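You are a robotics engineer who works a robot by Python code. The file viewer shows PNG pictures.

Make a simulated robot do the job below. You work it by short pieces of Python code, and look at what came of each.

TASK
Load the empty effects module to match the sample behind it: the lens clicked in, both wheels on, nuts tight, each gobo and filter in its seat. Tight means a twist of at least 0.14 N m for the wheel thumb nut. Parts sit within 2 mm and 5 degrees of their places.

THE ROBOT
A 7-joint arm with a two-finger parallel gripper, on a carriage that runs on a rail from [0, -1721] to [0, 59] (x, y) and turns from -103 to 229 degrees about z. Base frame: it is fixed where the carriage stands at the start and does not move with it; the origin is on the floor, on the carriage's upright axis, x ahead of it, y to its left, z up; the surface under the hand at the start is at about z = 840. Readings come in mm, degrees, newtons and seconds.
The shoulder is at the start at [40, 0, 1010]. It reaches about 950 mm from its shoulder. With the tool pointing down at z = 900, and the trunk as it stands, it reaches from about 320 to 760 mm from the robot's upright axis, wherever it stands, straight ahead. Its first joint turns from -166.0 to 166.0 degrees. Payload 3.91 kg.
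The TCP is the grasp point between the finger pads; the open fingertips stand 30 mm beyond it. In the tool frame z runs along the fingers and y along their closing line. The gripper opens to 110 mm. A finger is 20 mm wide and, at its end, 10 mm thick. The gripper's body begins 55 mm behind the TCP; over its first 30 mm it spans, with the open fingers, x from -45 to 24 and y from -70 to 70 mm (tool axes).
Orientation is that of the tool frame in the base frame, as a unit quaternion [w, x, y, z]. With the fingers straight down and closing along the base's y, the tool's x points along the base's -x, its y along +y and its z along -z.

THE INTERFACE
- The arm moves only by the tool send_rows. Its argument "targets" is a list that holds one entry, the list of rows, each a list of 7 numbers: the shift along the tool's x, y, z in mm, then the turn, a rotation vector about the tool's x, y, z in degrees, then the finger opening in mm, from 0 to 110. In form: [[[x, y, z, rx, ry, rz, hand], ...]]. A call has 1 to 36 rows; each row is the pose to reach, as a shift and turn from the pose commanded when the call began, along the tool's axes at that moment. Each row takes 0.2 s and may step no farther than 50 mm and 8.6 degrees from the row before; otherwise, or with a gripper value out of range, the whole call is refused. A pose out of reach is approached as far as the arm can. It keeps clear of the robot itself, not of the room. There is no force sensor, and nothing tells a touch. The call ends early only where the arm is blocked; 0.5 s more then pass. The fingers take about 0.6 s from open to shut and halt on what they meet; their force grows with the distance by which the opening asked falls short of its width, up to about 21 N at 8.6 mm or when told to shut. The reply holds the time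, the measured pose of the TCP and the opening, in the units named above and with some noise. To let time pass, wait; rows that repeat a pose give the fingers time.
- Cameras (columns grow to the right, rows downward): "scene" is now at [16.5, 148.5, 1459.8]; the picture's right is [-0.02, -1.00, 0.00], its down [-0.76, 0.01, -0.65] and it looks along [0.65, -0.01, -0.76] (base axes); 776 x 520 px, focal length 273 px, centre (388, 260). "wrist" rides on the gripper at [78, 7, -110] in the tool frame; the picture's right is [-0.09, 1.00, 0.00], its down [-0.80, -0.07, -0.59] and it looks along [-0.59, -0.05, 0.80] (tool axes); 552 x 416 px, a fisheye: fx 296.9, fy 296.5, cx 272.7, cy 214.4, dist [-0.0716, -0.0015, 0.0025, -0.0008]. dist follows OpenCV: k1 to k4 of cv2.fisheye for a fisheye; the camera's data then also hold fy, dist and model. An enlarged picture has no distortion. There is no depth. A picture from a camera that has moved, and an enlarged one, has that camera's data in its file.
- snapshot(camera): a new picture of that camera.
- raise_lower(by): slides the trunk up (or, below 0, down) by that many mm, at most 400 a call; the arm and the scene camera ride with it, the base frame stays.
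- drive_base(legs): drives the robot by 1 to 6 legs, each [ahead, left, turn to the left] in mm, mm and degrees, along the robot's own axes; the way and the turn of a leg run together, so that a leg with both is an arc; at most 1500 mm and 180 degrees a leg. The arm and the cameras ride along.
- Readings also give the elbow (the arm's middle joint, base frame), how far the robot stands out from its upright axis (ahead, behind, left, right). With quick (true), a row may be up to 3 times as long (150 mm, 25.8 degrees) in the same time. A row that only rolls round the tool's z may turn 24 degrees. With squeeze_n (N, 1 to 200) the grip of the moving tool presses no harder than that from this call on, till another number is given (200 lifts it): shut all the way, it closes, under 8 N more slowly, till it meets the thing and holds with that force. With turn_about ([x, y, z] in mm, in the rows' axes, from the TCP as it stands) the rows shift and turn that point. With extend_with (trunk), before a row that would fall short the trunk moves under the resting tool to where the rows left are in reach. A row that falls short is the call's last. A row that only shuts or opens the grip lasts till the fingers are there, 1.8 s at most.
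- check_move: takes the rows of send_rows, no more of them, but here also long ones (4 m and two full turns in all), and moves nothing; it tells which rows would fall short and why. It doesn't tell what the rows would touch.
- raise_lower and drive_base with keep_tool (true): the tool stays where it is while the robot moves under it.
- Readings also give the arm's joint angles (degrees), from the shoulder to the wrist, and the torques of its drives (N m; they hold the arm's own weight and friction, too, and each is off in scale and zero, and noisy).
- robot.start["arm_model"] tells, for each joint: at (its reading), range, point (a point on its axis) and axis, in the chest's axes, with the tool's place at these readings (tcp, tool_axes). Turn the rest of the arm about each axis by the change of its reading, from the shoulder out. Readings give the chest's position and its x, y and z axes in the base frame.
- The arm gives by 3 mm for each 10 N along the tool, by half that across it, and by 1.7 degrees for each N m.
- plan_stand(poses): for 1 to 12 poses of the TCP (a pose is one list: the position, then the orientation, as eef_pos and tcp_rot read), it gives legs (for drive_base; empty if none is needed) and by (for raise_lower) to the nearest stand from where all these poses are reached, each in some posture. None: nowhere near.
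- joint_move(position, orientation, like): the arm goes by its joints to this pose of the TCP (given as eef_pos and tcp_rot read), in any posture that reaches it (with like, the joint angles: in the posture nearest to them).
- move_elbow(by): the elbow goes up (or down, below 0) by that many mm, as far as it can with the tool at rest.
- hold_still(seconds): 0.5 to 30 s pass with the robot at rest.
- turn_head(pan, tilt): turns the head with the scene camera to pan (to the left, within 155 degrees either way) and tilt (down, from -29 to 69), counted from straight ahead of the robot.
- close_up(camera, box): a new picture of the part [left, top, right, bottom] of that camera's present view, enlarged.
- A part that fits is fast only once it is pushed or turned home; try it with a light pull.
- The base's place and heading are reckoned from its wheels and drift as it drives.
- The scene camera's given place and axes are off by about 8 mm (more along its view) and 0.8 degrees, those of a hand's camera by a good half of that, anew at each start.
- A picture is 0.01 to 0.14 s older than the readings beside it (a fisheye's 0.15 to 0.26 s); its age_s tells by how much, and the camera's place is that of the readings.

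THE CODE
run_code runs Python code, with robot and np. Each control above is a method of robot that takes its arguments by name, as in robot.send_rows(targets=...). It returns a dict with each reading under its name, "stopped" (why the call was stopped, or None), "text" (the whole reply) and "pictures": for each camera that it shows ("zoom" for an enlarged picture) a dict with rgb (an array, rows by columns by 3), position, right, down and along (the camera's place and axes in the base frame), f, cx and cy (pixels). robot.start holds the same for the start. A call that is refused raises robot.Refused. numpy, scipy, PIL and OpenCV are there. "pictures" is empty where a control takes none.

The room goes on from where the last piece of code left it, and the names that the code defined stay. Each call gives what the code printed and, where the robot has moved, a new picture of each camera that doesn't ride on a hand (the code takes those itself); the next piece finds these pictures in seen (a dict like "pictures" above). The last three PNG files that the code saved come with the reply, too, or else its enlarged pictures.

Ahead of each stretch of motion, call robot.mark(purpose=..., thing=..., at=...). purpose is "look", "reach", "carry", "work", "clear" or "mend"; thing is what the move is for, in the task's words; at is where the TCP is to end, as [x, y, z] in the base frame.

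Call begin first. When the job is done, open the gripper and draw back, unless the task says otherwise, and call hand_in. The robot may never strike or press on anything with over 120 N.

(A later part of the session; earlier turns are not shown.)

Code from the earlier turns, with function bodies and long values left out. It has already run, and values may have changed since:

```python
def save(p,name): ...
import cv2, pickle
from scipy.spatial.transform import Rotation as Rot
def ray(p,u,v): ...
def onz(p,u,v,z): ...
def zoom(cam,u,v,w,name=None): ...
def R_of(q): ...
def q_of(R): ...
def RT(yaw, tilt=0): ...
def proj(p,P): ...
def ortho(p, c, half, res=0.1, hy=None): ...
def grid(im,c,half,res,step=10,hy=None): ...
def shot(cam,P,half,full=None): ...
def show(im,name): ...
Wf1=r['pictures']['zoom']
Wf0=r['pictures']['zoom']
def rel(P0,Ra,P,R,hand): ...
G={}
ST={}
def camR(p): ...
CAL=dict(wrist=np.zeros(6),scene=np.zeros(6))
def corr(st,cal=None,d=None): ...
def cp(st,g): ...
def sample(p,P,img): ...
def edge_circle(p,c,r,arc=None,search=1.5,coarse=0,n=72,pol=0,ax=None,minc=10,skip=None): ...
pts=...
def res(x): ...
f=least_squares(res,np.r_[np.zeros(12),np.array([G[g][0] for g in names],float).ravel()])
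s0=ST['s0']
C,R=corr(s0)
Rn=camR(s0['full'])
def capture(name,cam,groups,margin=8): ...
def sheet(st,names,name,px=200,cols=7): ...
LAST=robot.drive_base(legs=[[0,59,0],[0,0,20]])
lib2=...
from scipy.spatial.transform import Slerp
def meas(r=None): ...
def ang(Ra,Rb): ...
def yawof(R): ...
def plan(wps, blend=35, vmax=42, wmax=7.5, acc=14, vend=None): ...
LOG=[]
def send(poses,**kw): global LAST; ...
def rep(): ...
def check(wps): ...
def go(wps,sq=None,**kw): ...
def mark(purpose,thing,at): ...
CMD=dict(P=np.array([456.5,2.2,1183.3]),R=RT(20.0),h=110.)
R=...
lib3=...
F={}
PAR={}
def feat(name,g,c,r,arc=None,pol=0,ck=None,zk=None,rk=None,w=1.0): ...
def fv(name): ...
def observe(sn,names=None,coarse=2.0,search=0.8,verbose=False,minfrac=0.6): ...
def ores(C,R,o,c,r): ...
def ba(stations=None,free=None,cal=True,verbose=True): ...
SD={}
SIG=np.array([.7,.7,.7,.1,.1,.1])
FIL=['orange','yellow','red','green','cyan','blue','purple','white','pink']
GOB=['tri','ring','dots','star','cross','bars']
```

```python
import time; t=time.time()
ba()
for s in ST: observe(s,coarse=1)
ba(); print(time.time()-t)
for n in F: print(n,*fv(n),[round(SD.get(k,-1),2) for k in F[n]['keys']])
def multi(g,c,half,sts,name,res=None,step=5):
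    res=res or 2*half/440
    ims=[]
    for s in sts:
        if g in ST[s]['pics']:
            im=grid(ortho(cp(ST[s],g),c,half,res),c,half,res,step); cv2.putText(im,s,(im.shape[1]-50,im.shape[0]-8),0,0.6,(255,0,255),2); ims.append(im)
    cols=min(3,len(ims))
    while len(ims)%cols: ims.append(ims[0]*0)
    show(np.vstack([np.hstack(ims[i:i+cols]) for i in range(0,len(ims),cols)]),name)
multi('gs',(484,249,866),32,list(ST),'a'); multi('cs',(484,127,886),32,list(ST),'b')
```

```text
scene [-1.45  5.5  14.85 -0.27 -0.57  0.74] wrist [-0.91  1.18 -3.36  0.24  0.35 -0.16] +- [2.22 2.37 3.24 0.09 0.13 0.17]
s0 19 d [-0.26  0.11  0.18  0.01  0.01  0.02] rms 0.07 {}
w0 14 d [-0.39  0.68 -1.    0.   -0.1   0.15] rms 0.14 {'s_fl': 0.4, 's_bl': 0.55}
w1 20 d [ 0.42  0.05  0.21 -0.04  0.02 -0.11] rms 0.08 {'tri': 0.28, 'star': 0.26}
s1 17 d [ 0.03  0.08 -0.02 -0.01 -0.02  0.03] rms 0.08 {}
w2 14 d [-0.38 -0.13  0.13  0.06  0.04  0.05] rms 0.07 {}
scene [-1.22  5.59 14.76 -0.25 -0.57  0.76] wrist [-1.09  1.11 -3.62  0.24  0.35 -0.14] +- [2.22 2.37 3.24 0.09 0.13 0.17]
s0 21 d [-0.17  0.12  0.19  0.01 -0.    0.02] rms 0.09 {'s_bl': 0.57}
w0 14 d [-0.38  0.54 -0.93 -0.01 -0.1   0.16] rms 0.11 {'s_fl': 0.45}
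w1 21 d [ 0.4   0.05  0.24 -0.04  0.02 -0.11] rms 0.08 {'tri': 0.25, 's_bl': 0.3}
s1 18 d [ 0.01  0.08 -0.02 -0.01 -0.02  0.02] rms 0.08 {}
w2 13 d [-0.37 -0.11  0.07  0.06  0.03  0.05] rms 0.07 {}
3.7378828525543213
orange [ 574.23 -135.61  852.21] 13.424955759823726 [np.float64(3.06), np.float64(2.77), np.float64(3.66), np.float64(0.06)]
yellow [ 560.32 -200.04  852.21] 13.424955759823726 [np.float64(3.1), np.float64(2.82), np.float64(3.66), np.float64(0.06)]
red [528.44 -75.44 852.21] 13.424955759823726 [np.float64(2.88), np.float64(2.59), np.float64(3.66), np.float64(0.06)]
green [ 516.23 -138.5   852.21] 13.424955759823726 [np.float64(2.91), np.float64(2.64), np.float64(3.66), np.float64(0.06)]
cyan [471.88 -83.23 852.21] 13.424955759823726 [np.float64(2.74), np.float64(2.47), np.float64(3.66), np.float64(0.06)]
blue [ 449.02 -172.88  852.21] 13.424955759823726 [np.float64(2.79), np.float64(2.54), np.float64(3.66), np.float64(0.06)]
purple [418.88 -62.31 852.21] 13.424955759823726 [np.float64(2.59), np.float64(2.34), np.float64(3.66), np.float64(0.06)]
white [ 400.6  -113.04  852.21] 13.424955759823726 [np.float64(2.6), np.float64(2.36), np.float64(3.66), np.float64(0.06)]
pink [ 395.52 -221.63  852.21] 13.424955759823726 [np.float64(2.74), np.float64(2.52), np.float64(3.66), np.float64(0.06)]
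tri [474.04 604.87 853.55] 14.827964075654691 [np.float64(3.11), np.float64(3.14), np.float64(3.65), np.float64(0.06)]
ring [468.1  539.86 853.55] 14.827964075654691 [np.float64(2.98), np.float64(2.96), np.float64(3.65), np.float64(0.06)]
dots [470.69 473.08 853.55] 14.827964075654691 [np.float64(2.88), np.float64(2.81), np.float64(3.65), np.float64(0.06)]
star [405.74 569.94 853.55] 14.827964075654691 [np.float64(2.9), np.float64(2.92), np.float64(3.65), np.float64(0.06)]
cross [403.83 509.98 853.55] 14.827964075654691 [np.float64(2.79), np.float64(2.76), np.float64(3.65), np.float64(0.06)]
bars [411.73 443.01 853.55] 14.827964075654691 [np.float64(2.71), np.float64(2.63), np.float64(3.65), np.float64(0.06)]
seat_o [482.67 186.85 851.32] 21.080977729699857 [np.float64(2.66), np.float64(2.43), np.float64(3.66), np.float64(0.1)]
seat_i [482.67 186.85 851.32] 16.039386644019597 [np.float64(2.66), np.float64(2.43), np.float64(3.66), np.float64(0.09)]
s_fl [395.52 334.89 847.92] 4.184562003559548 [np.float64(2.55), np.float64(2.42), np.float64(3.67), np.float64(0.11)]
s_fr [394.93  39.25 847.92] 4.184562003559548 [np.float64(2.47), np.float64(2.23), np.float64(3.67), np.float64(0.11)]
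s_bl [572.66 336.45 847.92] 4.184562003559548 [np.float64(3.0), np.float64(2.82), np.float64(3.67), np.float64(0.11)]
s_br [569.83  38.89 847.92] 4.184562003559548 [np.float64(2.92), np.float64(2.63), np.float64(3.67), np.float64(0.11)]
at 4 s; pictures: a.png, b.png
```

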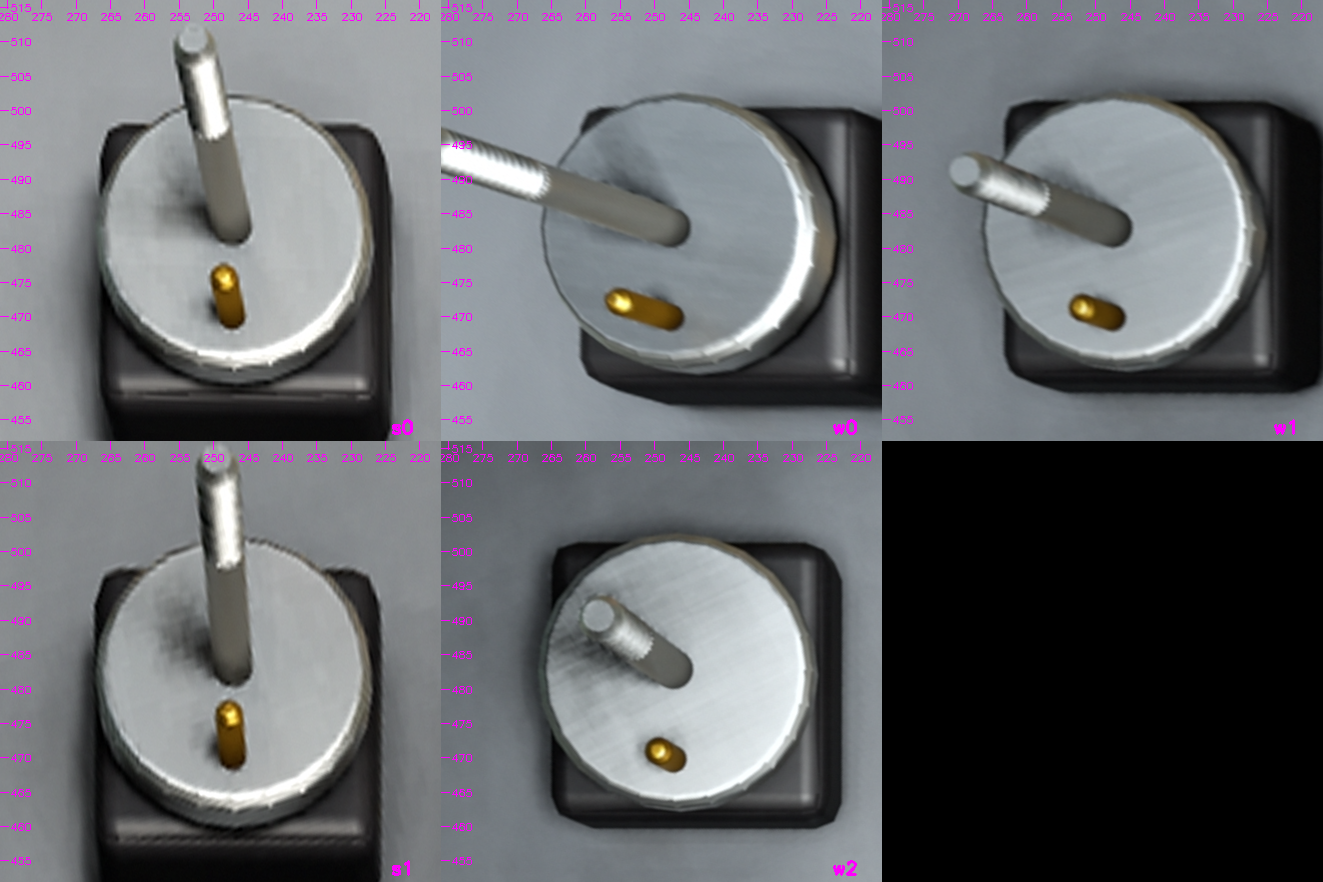

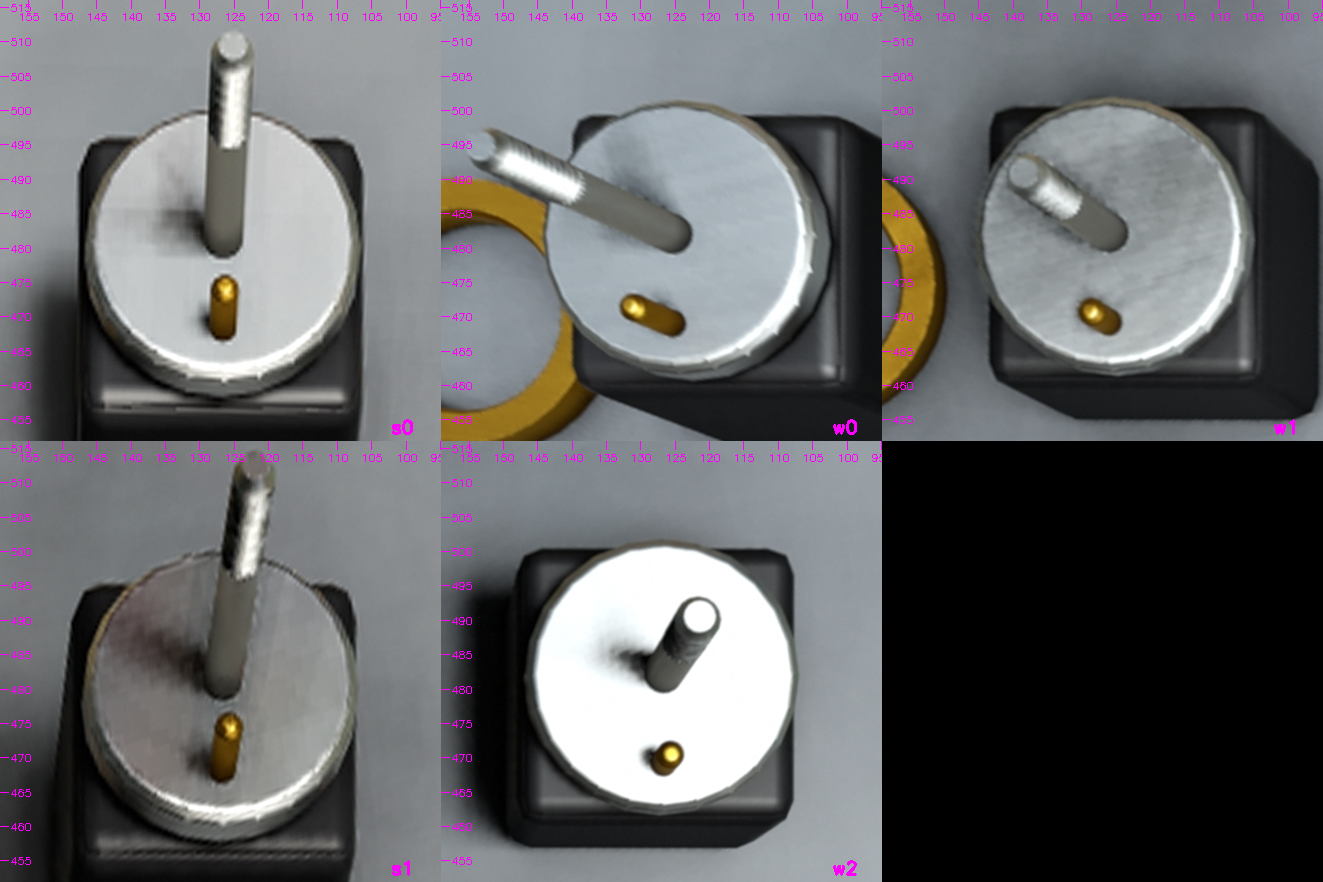

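```python
lib4=r'''
# nominal mount of the wrist camera in the tool frame
az=np.radians(5.0); pit=np.arctan2(0.5952,0.8036)
MR=np.array([[-np.sin(az),np.cos(az),0],[-np.cos(pit)*np.cos(az),-np.cos(pit)*np.sin(az),-np.sin(pit)],[-np.sin(pit)*np.cos(az),-np.sin(pit)*np.sin(az),np.cos(pit)]]).T
MP=np.array([78.0,6.8,-110.0])
def mount(cal=None):
    c=CAL['wrist'] if cal is None else cal
    return MP+MR@c[:3], MR@Rot.from_rotvec(c[3:],degrees=True).as_matrix()
def tp(p,cal=None):
    p=dict(p); C,R=mount(cal); p['position']=C; p['right'],p['down'],p['along']=R.T; return p
def toolpose(sn):
    C,R=corr(ST[sn]); c,r=mount(); Rt=R@r.T; return C-Rt@c,Rt
FING=[]
def tshot(P,half,hz=0):
    full=tp(robot.snapshot(camera='wrist')['pictures']['wrist']); P=np.array(P,float)
    pts=P+np.array([[a,b,c] for a in(-half,half) for b in(-half,half) for c in (-hz,hz)])
    uv=proj(full,pts); lo=np.maximum(uv.min(0),0); hi=np.minimum(uv.max(0),[552,416])
    return robot.close_up(camera='wrist',box=[float(b) for b in (*lo,*hi)])['pictures']['zoom']
def fingers():
    o=LAST['opening']; FING.append((o,[tshot([0,s*(o/2+3),22],13,12) for s in(-1,1)]))
def padview(p,y,res=0.07):
    xs=np.arange(16,-16,-res); zs=np.arange(5,36,res); Z_,X_=np.meshgrid(zs,xs,indexing='ij')
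    uv=proj(tp(p),np.stack([X_,np.full_like(X_,y),Z_],-1)).astype(np.float32)
    im=cv2.remap(p['rgb'],uv[...,0],uv[...,1],cv2.INTER_CUBIC)
    im=(255*(im/255.)**0.5).astype(np.uint8)
    for x in(-10,0,10): u=int((16-x)/res); cv2.line(im,(u,0),(u,im.shape[0]),(255,0,255),1)
    for z in(10,20,30): v=int((z-5)/res); cv2.line(im,(0,v),(im.shape[1],v),(255,0,255),1)
    return im
'''
exec(lib4)
FING.append((109.9,[Wf0,Wf1])); fingers()
for g in FIL+GOB: G[g]=(fv(g)[0],G[g][1])
G['lens']=(np.array([535,470,855]),32); G['gs']=(np.array([483,247.3,880]),35); G['cs']=(np.array([482.3,126.5,900]),35)
go([([533,468,975],RT(45),62)])
capture('w3','wrist',list(G)); fingers()
save(ST['w3']['full'],'w.png'); sheet(ST['w3'],list(G),'a')
show(np.vstack([np.hstack([padview(ps[k],s*o/2) for o,ps in FING]) for k,s in enumerate((-1,1))]),'b')
```

```text
t 6.7 cmd [533. 468. 975.] yaw 45.0 err [-0.6 -1.   0.9] [ 0.04 -0.11  0.18] open 62.6 q [-20.6, 42.1, -3.7, 68.0, 2.5, 70.0, -8.0] tq [-0.81, -21.13, 0.45, -7.27, 0.06, -0.07, -0.09]
at 7 s; pictures: scene, w.png, a.png, b.png
```

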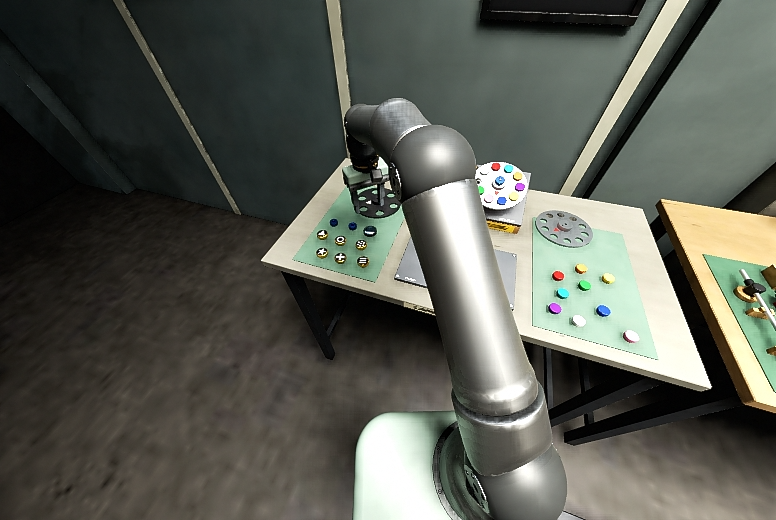

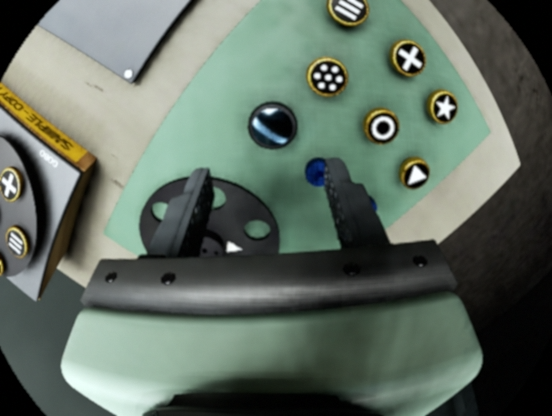

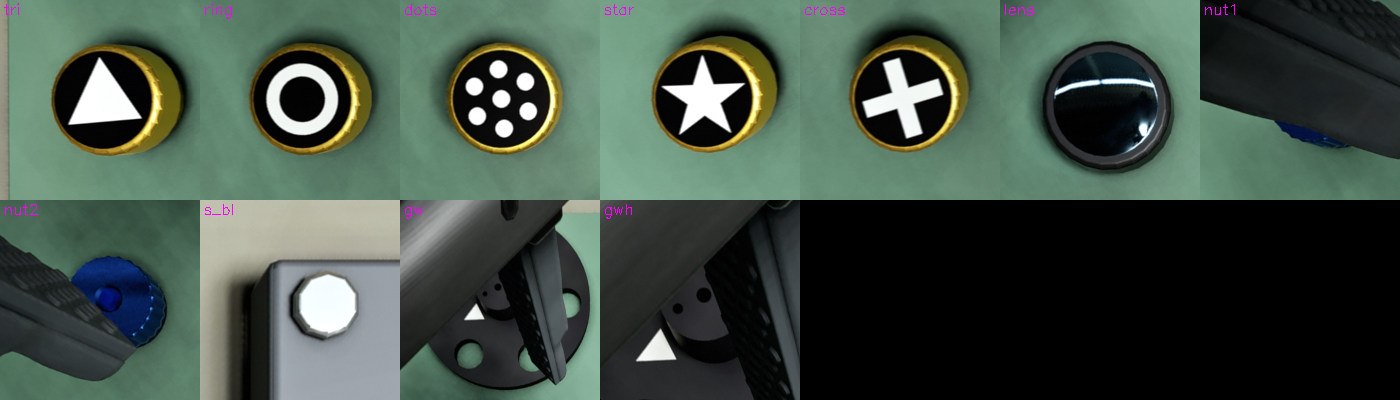

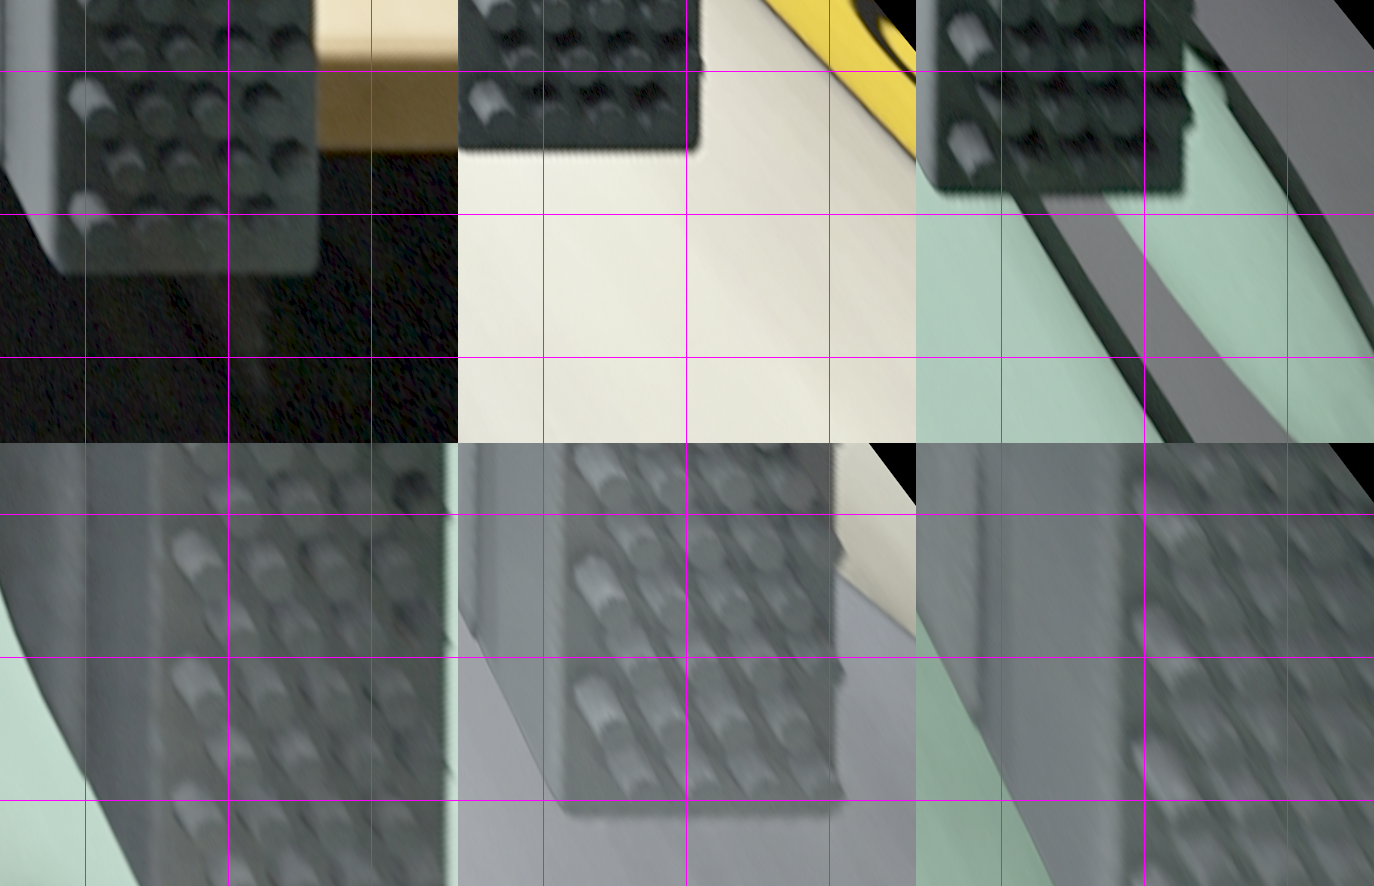

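```python
time.sleep(0.5)
fingers()
def padview(p,y,res=0.09):
    xs=np.arange(20,-20,-res); zs=np.arange(8,48,res); Z_,X_=np.meshgrid(zs,xs,indexing='ij')
    uv=proj(tp(p),np.stack([X_,np.full_like(X_,y),Z_],-1)).astype(np.float32)
    im=cv2.remap(p['rgb'],uv[...,0],uv[...,1],cv2.INTER_CUBIC)
    im=(255*(im/255.)**0.5).astype(np.uint8)
    for x in(-10,0,10): u=int((20-x)/res); cv2.line(im,(u,0),(u,im.shape[0]),(255,0,255),1)
    for z in(10,20,30,40): v=int((z-8)/res); cv2.line(im,(0,v),(im.shape[1],v),(255,0,255),1)
    return im
show(np.vstack([np.hstack([padview(ps[k],s*o/2) for o,ps in FING]) for k,s in enumerate((-1,1))]),'b')
p=robot.snapshot(camera='wrist')['pictures']['wrist']; print(p['position'],p['age_s'],ST['w3']['full']['position'],ST['w3']['full']['age_s'],mount()[0])
capture('w3b','wrist',list(G))
for s in ['w3','w3b']: print(observe(s,coarse=2,verbose=True))
```

```text
[ 472.2  416.5 1084. ] 0.216 [ 472.2  416.5 1084. ] 0.216 [  79.35    5.82 -113.57]
w3 tri ok [ 0.01 -1.06  0.  ] dr -0.08 sd 0.03 fr 0.92
w3 ring ok [ 0.23 -0.77  0.  ] dr -0.09 sd 0.03 fr 0.98
w3 dots ok [ 0.31 -0.47  0.  ] dr -0.14 sd 0.02 fr 1.00
w3 star ok [ 0.45 -1.26  0.  ] dr -0.17 sd 0.02 fr 1.00
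w3 cross ok [ 0.56 -0.96  0.  ] dr -0.22 sd 0.03 fr 1.00
w3 s_bl ok [-1.65 -2.35  0.  ] dr 0.03 sd 0.08 fr 1.00
['tri', 'ring', 'dots', 'star', 'cross', 's_bl']
w3b tri ok [ 0.01 -1.06  0.  ] dr -0.08 sd 0.03 fr 0.92
w3b ring ok [ 0.23 -0.76  0.  ] dr -0.09 sd 0.02 fr 1.00
w3b dots ok [ 0.31 -0.47  0.  ] dr -0.14 sd 0.02 fr 1.00
w3b star ok [ 0.45 -1.26  0.  ] dr -0.17 sd 0.03 fr 1.00
w3b cross ok [ 0.56 -0.96  0.  ] dr -0.22 sd 0.03 fr 1.00
w3b s_bl ok [-1.65 -2.35  0.  ] dr 0.02 sd 0.08 fr 1.00
['tri', 'ring', 'dots', 'star', 'cross', 's_bl']
at 7 s; pictures: b.png
```

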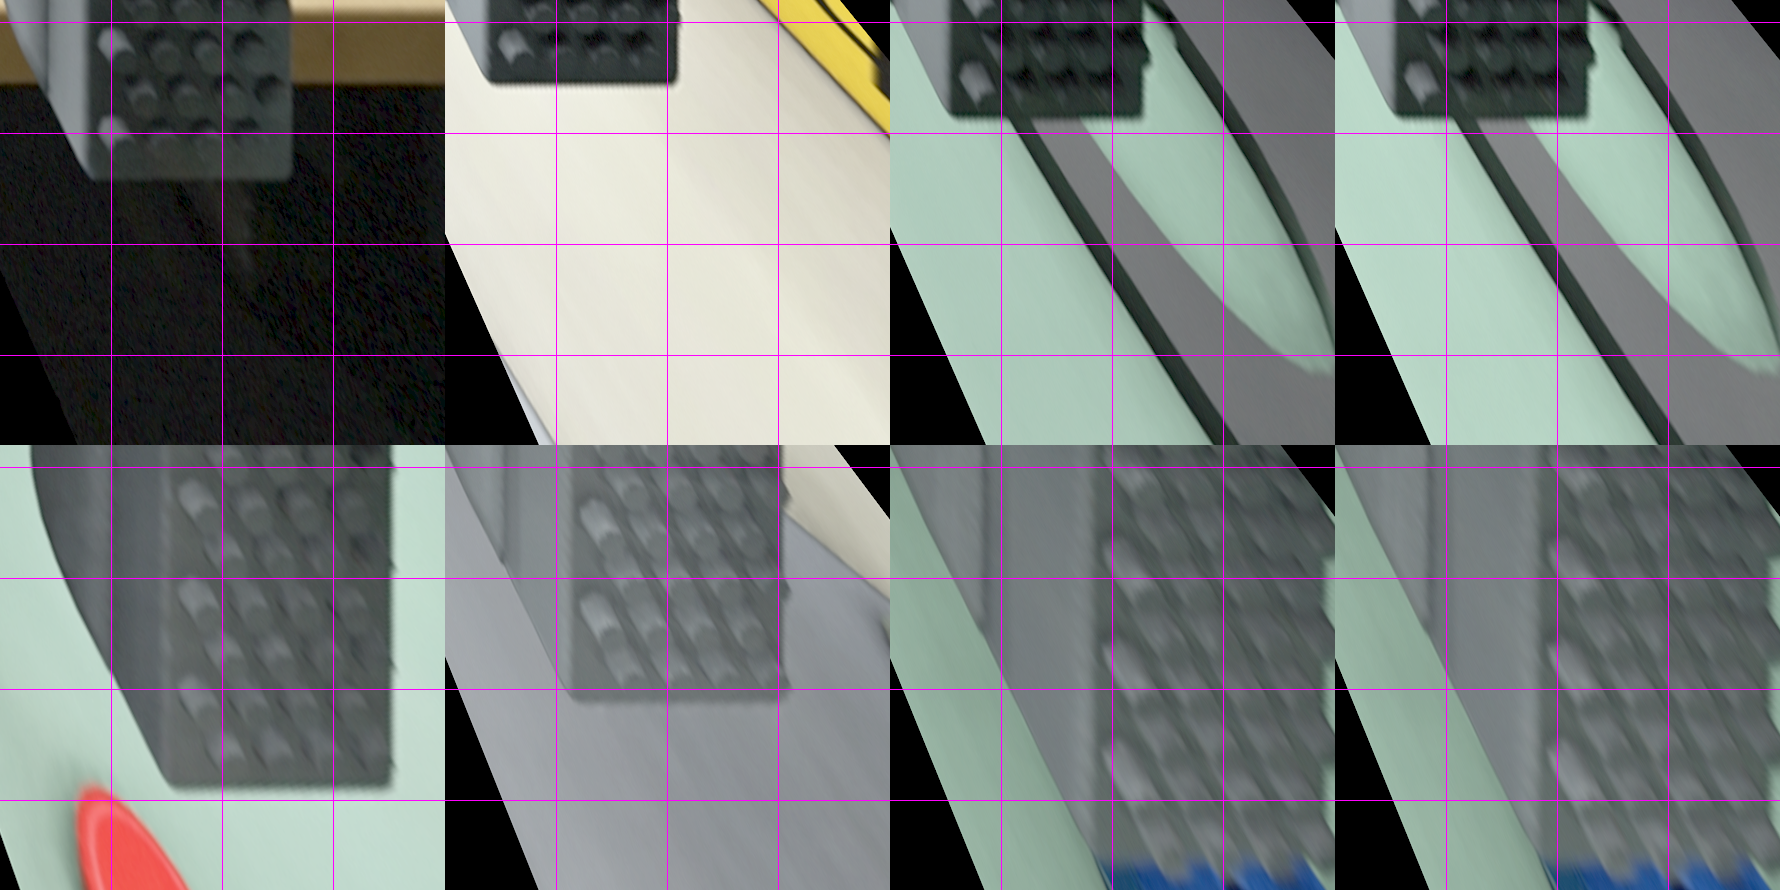

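```python
TIPC=mount()[1].T@np.array([-81.5,-8.8,146.8]); TIPSD=[0.25,1.2]
def tipres(c):
    C,R=mount(c); v=R.T@(np.array([0,0,30.])-C)-TIPC; u=TIPC/np.linalg.norm(TIPC); a=v@u
    return np.r_[(v-a*u)/TIPSD[0],a/TIPSD[1]]
lib3=lib3.replace("if cal: out.append(np.repeat(x[:12]/[5,5,10,.5,.5,.5,3,3,4,.35,.35,.35]/2,4))","if cal: out.append(np.r_[np.repeat(x[:12]/[5,5,12,.5,.5,.5,3,3,6,.35,.35,.35]/np.sqrt(3),3),np.repeat(tipres(x[6:12]),3)/np.sqrt(3)])")
src=lib3[lib3.index('def ba('):lib3.index('SD={}')]; exec(src)
del ST['w3b']
for g in ['s_fl','s_fr','s_bl','s_br']: F[g]['w']=0.2
ba()
dz=PAR['z:gob']-853.55; print(dz,mount()[0])
lz=PAR['z:gob']
multi('lens',(535,470,lz+3),34,list(ST),'a'); multi('nut2',(539,531,lz+2),24,list(ST),'b')
for n in F: print(n,*fv(n))
```

```text
scene [-2.33  5.48 12.03 -0.27 -0.6   0.67] wrist [ 1.53  1.27 -7.37  0.3   0.4  -0.17] +- [0.34 0.37 1.14 0.08 0.09 0.11]
s0 21 d [-0.02  0.24  0.01  0.01  0.01  0.02] rms 0.14 {'s_fl': 0.31, 's_bl': 1.05}
w0 14 d [-0.84  0.52 -0.8  -0.   -0.13  0.1 ] rms 0.12 {'s_fl': 0.34}
w1 21 d [ 0.36 -0.14  0.68 -0.07 -0.01 -0.16] rms 0.13 {'tri': 0.26, 's_bl': 1.1}
s1 18 d [-0.04  0.06  0.03 -0.01 -0.03  0.02] rms 0.11 {'s_fl': 0.33}
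w2 13 d [-0.43 -0.33  0.13  0.02  0.   -0.  ] rms 0.07 {}
w3 6 d [ 0.08  0.53 -0.41  0.07  0.06  0.1 ] rms 0.18 {'s_bl': 0.75}
3.4028641651165117 [  81.22    8.62 -116.68]
orange [ 571.01 -133.37  856.18] 13.386644075772592
yellow [ 557.27 -197.64  856.18] 13.386644075772592
red [525.26 -73.43 856.18] 13.386644075772592
green [ 513.2  -136.34  856.18] 13.386644075772592
cyan [468.89 -81.28 856.18] 13.386644075772592
blue [ 446.25 -170.72  856.18] 13.386644075772592
purple [416.02 -60.49 856.18] 13.386644075772592
white [ 397.88 -111.11  856.18] 13.386644075772592
pink [ 392.98 -219.44  856.18] 13.386644075772592
tri [470.11 604.94 856.95] 14.760728149686617
ring [464.35 540.12 856.95] 14.760728149686617
dots [467.03 473.55 856.95] 14.760728149686617
star [402.09 569.97 856.95] 14.760728149686617
cross [400.27 510.2  856.95] 14.760728149686617
bars [408.26 443.48 856.95] 14.760728149686617
seat_o [479.29 188.03 855.12] 21.013148240630603
seat_i [479.29 188.03 855.12] 15.990393145177508
s_fl [392.08 335.15 852.33] 4.132565270322092
s_fr [391.88  40.72 852.33] 4.132565270322092
s_bl [567.44 336.01 852.33] 4.132565270322092
s_br [566.11  40.63 852.33] 4.132565270322092
at 7 s; pictures: a.png, b.png
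```

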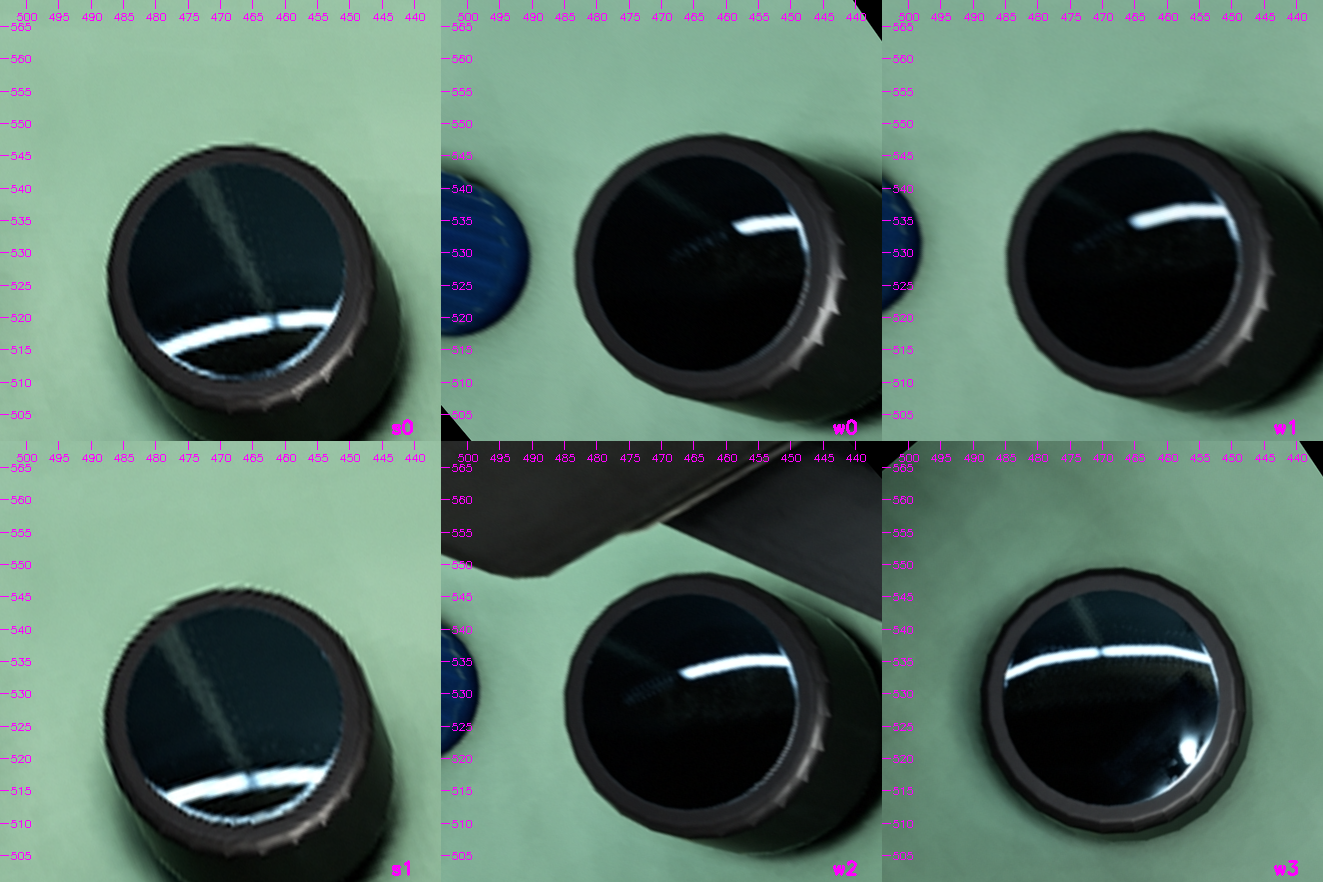

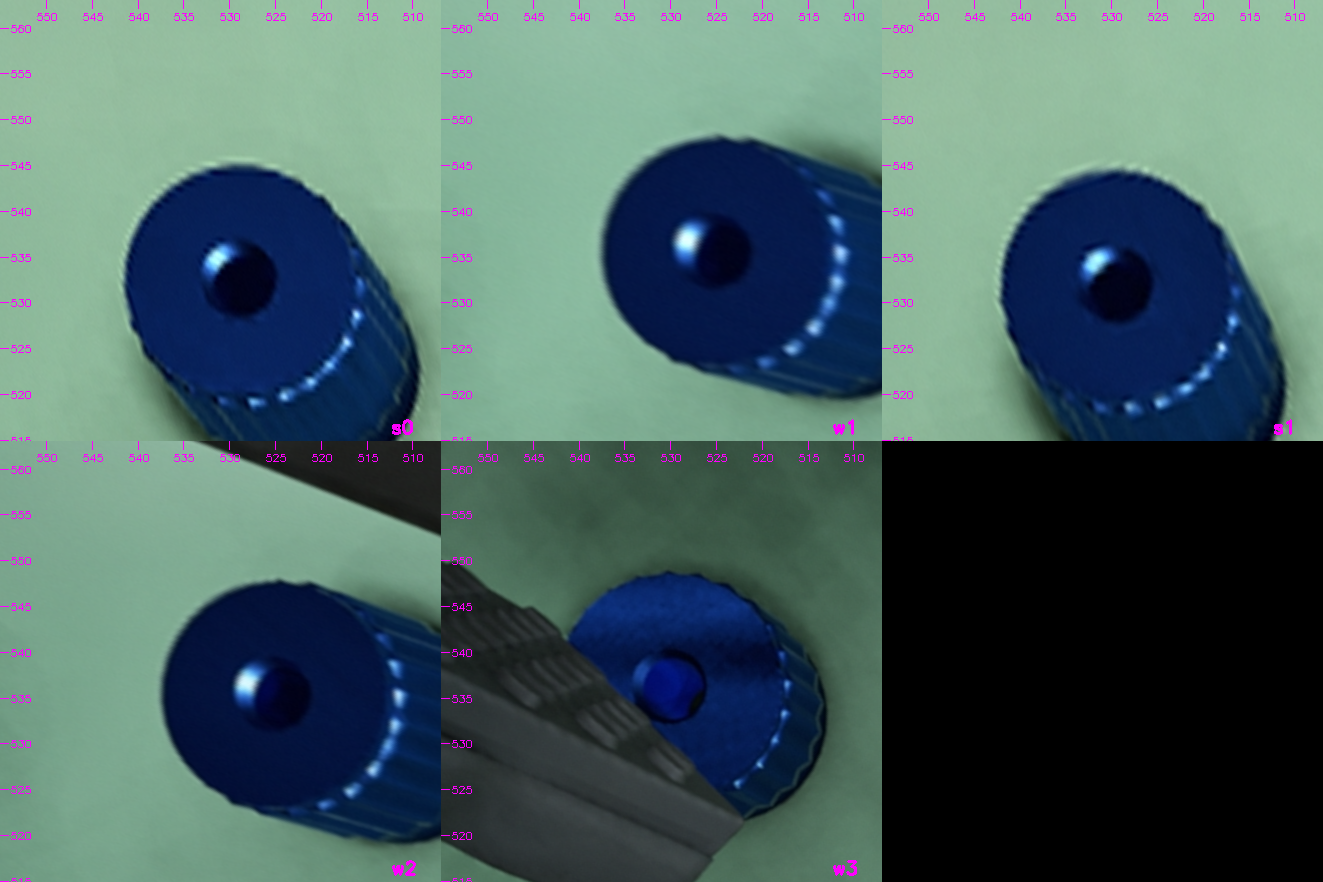

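```python
for s in ST:
    for g in ['s_fl','s_fr','s_bl','s_br']: ST[s]['obs'].pop(g,None)
for g in ['s_fl','s_fr','s_bl','s_br']: F.pop(g)
feat('lens','lens',(529.7,469.5,856),20.2,arc=(-80,80),pol=1)
feat('nut2','nut2',(536.5,531.5,855),12.5,arc=(-70,70),pol=1,zk='nut',rk='nut')
feat('nut1','nut1',(533.5,596.5,855),12.5,arc=(-70,70),pol=1,zk='nut',rk='nut')
for s in ST: print(s,observe(s,['lens','nut1','nut2'],coarse=2.5,verbose=True))
ST['w3']['obs'].pop('nut1',None); ST['w3']['obs'].pop('nut2',None)
ba()
for n in ['lens','nut1','nut2','seat_o','ring','red']: print(n,*fv(n))
def unroll(sn,g,c,r,z0,z1,res=0.08,span=50):
    p=cp(ST[sn],g); a0=np.arctan2(*(p['position']-c)[[1,0]])
    a=a0+np.radians(np.linspace(-span,span,260)); zs=np.arange(z1,z0,-res); Z_,A_=np.meshgrid(zs,a,indexing='ij')
    uv=proj(p,np.stack([c[0]+r*np.cos(A_),c[1]+r*np.sin(A_),Z_],-1)).astype(np.float32)
    im=cv2.remap(p['rgb'],uv[...,0],uv[...,1],cv2.INTER_CUBIC); im=(255*(im/255.)**0.55).astype(np.uint8)
    for z in np.arange(np.ceil(z0/2)*2,z1,2):
        v=int((z1-z)/res); cv2.line(im,(0,v),(10,v),(255,0,255),1); cv2.putText(im,'%d'%z,(12,v+4),0,0.35,(255,0,255),1)
    cv2.putText(im,sn+' '+g,(150,14),0,0.5,(255,0,255),1)
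    return im
U=lambda s,g,r:unroll(s,g,fv(g)[0],r,834,862)
show(np.vstack([np.hstack([U('w2','lens',20.2),U('w0','lens',20.2),U('w2','ring',16.5),U('w2','orange',13.5),U('w2','nut2',12.7)]),
 np.hstack([U('w2','lens',15.5),U('w0','lens',15.5),U('w2','ring',13.5),U('w2','orange',10.5),unroll('s1','seat',fv('seat_o')[0],21,834,862)])]),'a')
```

```text
s0 lens ok [-0.23 -0.43  0.  ] dr 0.59 sd 0.07 fr 0.98
s0 nut1 ok [-0.6   0.29  0.  ] dr 0.05 sd 0.04 fr 0.98
s0 nut2 ok [-0.5 -0.   0. ] dr 0.05 sd 0.05 fr 0.96
s0 ['lens', 'nut1', 'nut2']
w0 lens ok [ 0.2  -0.12  0.  ] dr 0.03 sd 0.11 fr 0.94
w0 ['lens']
w1 lens ok [ 0.12 -0.73  0.  ] dr 0.41 sd 0.10 fr 1.00
w1 nut1 ok [ 0.43 -1.4   0.  ] dr -0.01 sd 0.02 fr 0.94
w1 nut2 ok [ 0.45 -1.52  0.  ] dr 0.01 sd 0.03 fr 1.00
w1 ['lens', 'nut1', 'nut2']
s1 lens ok [-0.3  -0.37  0.  ] dr 0.60 sd 0.08 fr 0.98
s1 nut1 ok [-0.9   0.44  0.  ] dr 0.13 sd 0.05 fr 0.98
s1 nut2 ok [-0.74  0.23  0.  ] dr 0.05 sd 0.05 fr 0.90
s1 ['lens', 'nut1', 'nut2']
w2 lens ok [ 0.14 -0.65  0.  ] dr 0.40 sd 0.09 fr 1.00
w2 nut1 ok [ 0.44 -1.46  0.  ] dr -0.04 sd 0.02 fr 1.00
w2 nut2 ok [ 0.47 -1.44  0.  ] dr -0.02 sd 0.02 fr 1.00
w2 ['lens', 'nut1', 'nut2']
w3 lens BAD [ 0.25 -0.25  0.  ] dr 0.71 sd 0.07 fr 0.96
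w3 nut2 BAD [1.37 0.6  0.  ] dr -0.38 sd 0.09 fr 0.44
w3 []
scene [-2.71  5.39 12.16 -0.26 -0.58  0.68] wrist [ 1.55  1.19 -7.44  0.27  0.39 -0.16] +- [0.34 0.36 1.14 0.08 0.09 0.11]
s0 20 d [-0.06  0.2  -0.1  -0.    0.01  0.02] rms 0.07 {}
w0 12 d [-0.81  0.85 -0.74  0.04 -0.13  0.1 ] rms 0.09 {}
w1 20 d [ 0.33 -0.34  0.61 -0.09  0.   -0.17] rms 0.07 {'tri': 0.28}
s1 18 d [-0.04  0.06  0.09 -0.01 -0.03  0.02] rms 0.08 {}
w2 14 d [-0.42 -0.22  0.25  0.03  0.02 -0.01] rms 0.06 {}
w3 5 d [ 0.12  0.53 -0.52  0.06  0.03  0.12] rms 0.06 {}
lens [530.09 469.44 855.56] 20.706421512561914
nut1 [534.85 598.4  852.89] 12.610880129302288
nut2 [537.91 532.93 852.89] 12.610880129302288
seat_o [479.44 188.17 855.02] 21.014287018573363
ring [464.4  540.15 857.09] 14.75787034858759
red [525.48 -73.41 855.97] 13.397803122749314
at 7 s; pictures: a.png
```

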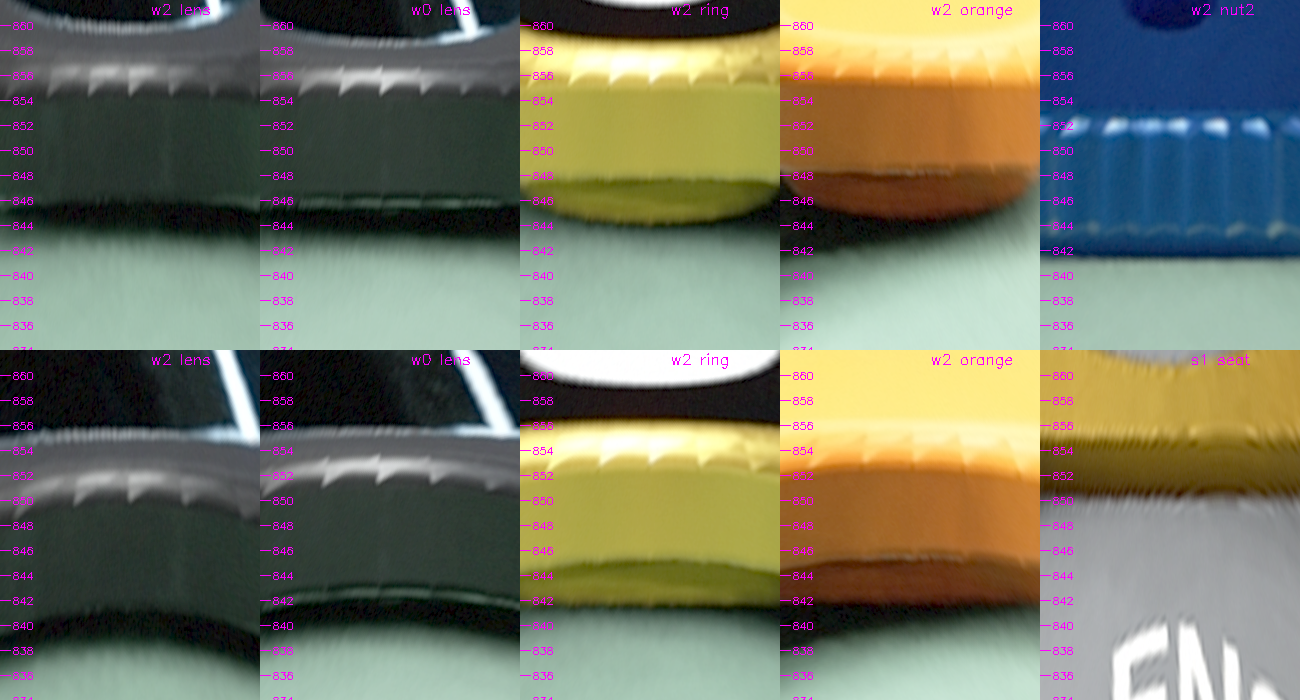

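```python
ST['w1']['cmd']=(np.array([456.5,2.2,1183.3]),RT(20)); ST['w2']['cmd']=(np.array([495,200,1030.]),RT(30)); ST['w3']['cmd']=(CMD['P'].copy(),CMD['R'])
def dev(s,pr=True):
    P,R=toolpose(s); Pc,Rc=ST[s]['cmd']; e=P-Pc; w=Rot.from_matrix(R@Rc.T).as_rotvec(degrees=True); tip=P+30*R[:,2]-Pc-30*Rc[:,2]
    if pr: print(s,'vision-cmd',e,w,'tip',tip,'| reading-cmd',ST[s]['tool'][0]-Pc)
    return e,w,tip
for s in ['w1','w2','w3']: dev(s)
def look(name,groups=None,names=None,coarse=1.5,solve=True,verbose=False):
    st=capture(name,'wrist',groups or [g for g in G if g not in GONE]); st['cmd']=(CMD['P'].copy(),CMD['R'])
    ns=[n for n in (names or F) if F[n]['g'] not in GONE and n not in GONE]
    print(observe(name,ns,coarse=coarse,verbose=verbose))
    if solve and st['obs']:
        ba([name],free=[],cal=False,verbose=False); observe(name,ns,coarse=0.6); ba([name],free=[],cal=False,verbose=False)
        C,R=corr(st); print({n:round(float(np.sqrt(np.mean(ores(C,R,o,*fv(n))**2))),2) for n,o in st['obs'].items()}); dev(name)
    return st
GONE={'s_fl','s_fr','s_bl','s_br'}
# openings change in steps of over 3 mm and are done before the move ends
_plan=plan
def plan(wps,**kw):
    ps=_plan(wps,**kw); h=CMD['h']; out=[]; hs=[p[2] for p in ps]; hf=hs[-1]
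    for i,(P,R,hh) in enumerate(ps):
        if abs(hh-h)>=4 and (abs(hf-hh)>=4 or hh==hf): h=hh
        elif abs(hh-h)>=2 and abs(hf-hh)<4 or i==len(ps)-1: h=hf
        out.append((P,R,h))
    return out
for g in FIL+GOB+['lens','nut1','nut2']: G[g]=(fv(g)[0],G[g][1])
observe('w3',['lens']); L=fv('lens')[0]
go([(np.array([L[0]+0.5,L[1]+0.3,903]),RT(45),56)])
look('w4'); fingers()
save(ST['w4']['full'],'w.png')
```

```text
w1 vision-cmd [ 0.1  -0.39 -0.06] [-0.12 -0.05  0.07] tip [ 0.12 -0.45 -0.06] | reading-cmd [-0.2  0.5 -0.9]
w2 vision-cmd [-0.14 -1.46 -0.91] [-0.14  0.08  0.16] tip [-0.18 -1.54 -0.91] | reading-cmd [-1.  -1.6  1.1]
w3 vision-cmd [-1.1  -1.19 -0.51] [-0.11  0.13  0.01] tip [-1.17 -1.25 -0.51] | reading-cmd [-0.6 -1.   0.9]
t 8.0 cmd [530.59 469.74 903.  ] yaw 45.0 err [ 1.41 -0.54  0.  ] [-0.06 -0.15  0.03] open 55.7 q [-20.7, 45.8, -3.3, 72.9, 2.6, 61.2, -7.8] tq [-0.75, -21.96, 0.81, -6.76, 0.14, -0.13, -0.13]
['tri', 'ring', 'dots', 'star', 'cross']
{'tri': 0.03, 'ring': 0.07, 'dots': 0.06, 'star': 0.06, 'cross': 0.11}
w4 vision-cmd [ 0.18 -0.37 -0.66] [-0.08 -0.17 -0.11] tip [ 0.27 -0.42 -0.66] | reading-cmd [ 1.41 -0.54  0.  ]
at 8 s; pictures: scene, w.png
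```

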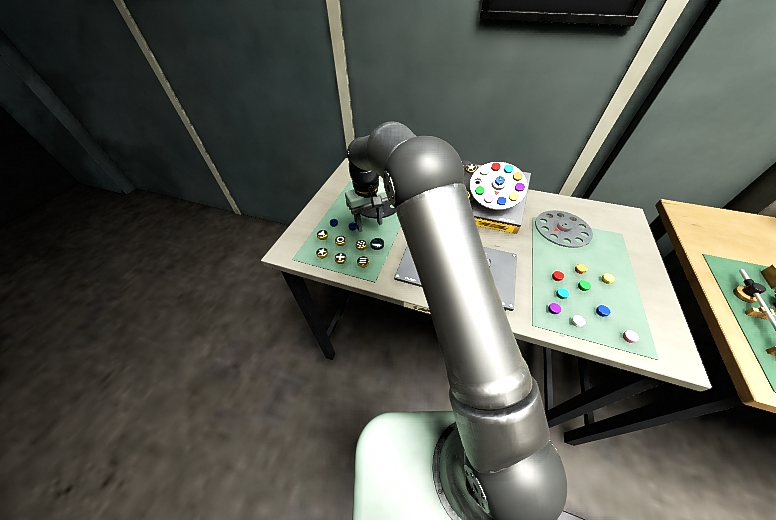

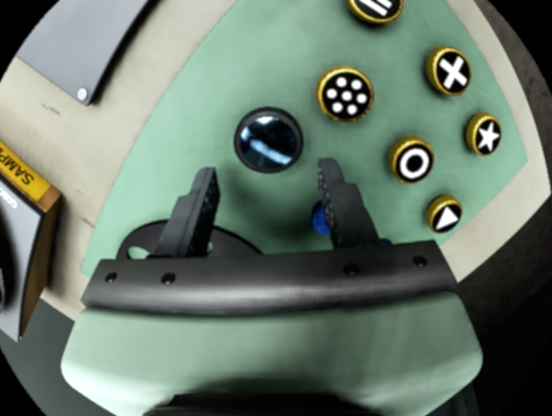

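```python
capture('s4','scene',[g for g in G if g not in GONE])
fw=cp(ST['w4'],'full')
p=shot('wrist',(505,460,856),60,fw); ST['w4']['pics']['x']=p
fs=cp(ST['s4'],'full'); ST['s4']['pics']['x']=shot('scene',(490,480,856),90,fs)
show(np.hstack([grid(ortho(cp(ST['w4'],'x'),(505,460,856),60,0.2),(505,460),60,0.2,10),grid(ortho(cp(ST['s4'],'x'),(490,480,856),90,0.3),(490,480),90,0.3,20)]),'a')
sheet(ST['s4'],list(G),'b')
```

```text
at 8 s; pictures: a.png, b.png
```

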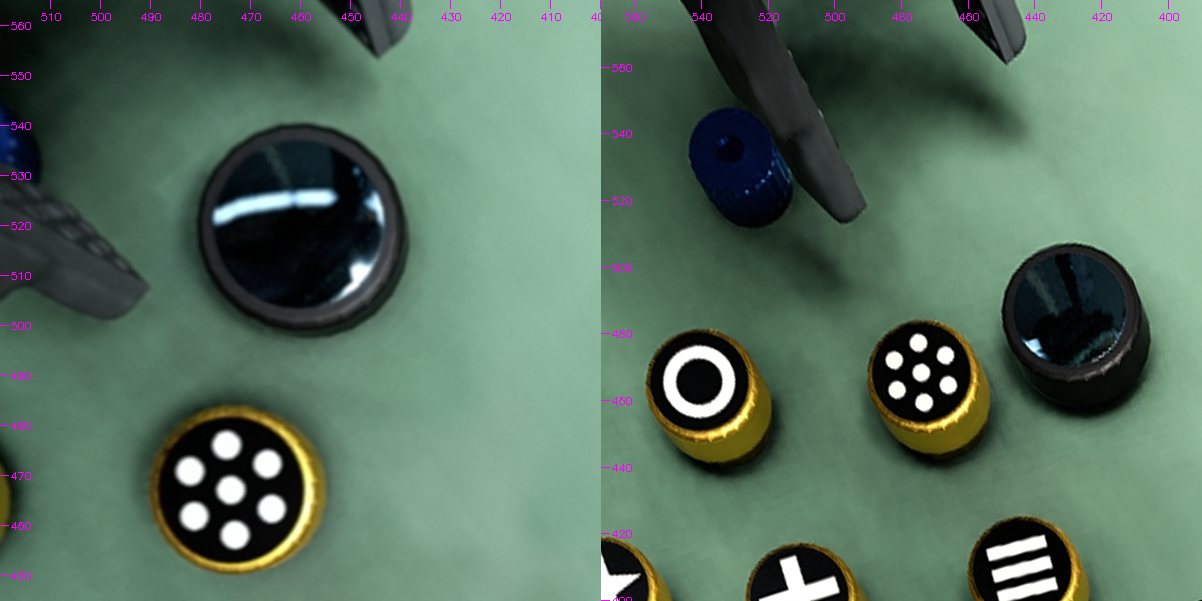

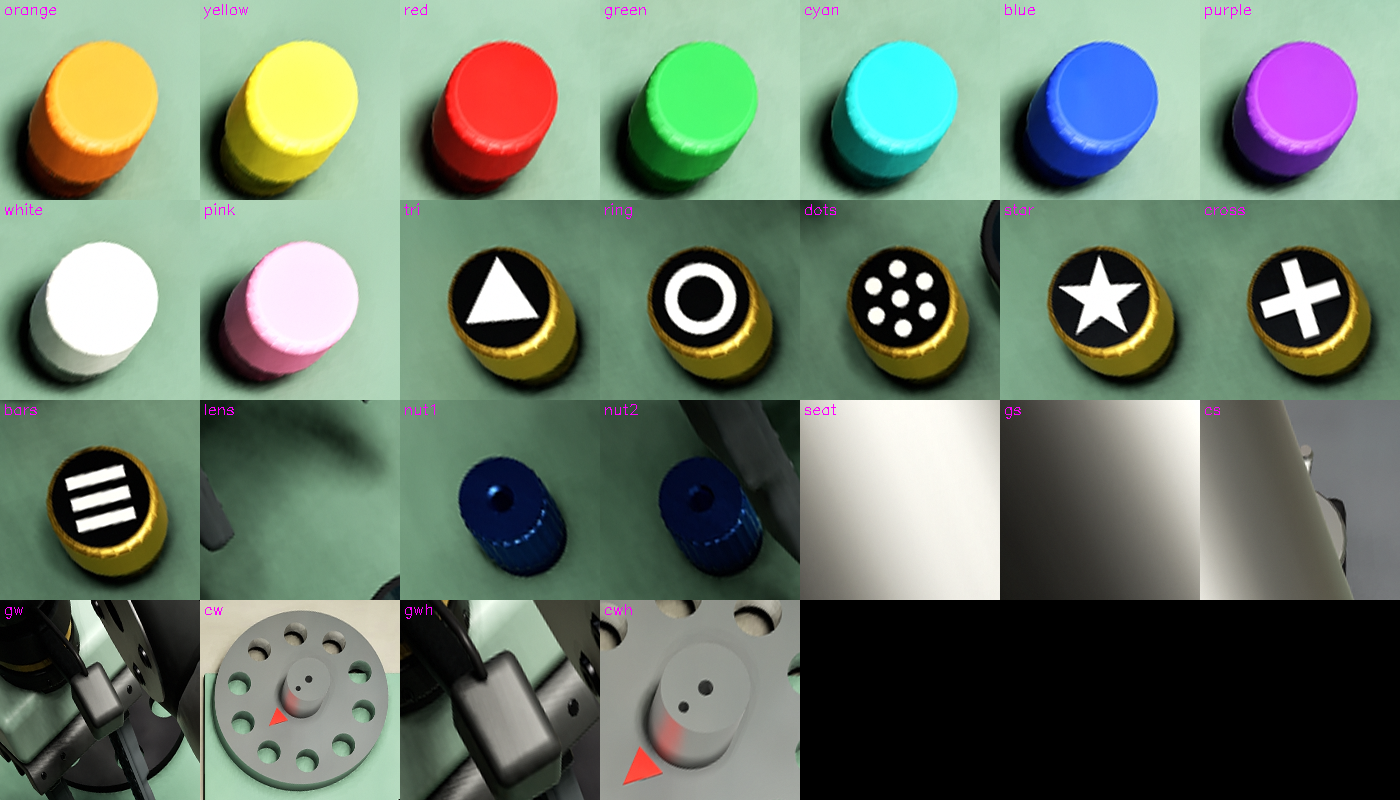

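```python
G['lens']=(np.array([487,429,855.6]),32)
for k in range(2):
    capture('t%d'%k,'wrist',['lens','dots','ring','cross','star','tri']); capture('u%d'%k,'scene',['lens','dots','bars'])
    print(ST['t%d'%k]['full']['age_s'],ST['t%d'%k]['full']['position']); time.sleep(0.5)
multi('lens',G['lens'][0],40,['t0','u0','t1','u1'],'a',step=10)
save(ST['t1']['full'],'w.png')
```

```text
0.218 [ 470.5  418.9 1012.7]
0.218 [ 470.5  418.9 1012.7]
at 8 s; pictures: a.png, w.png
```

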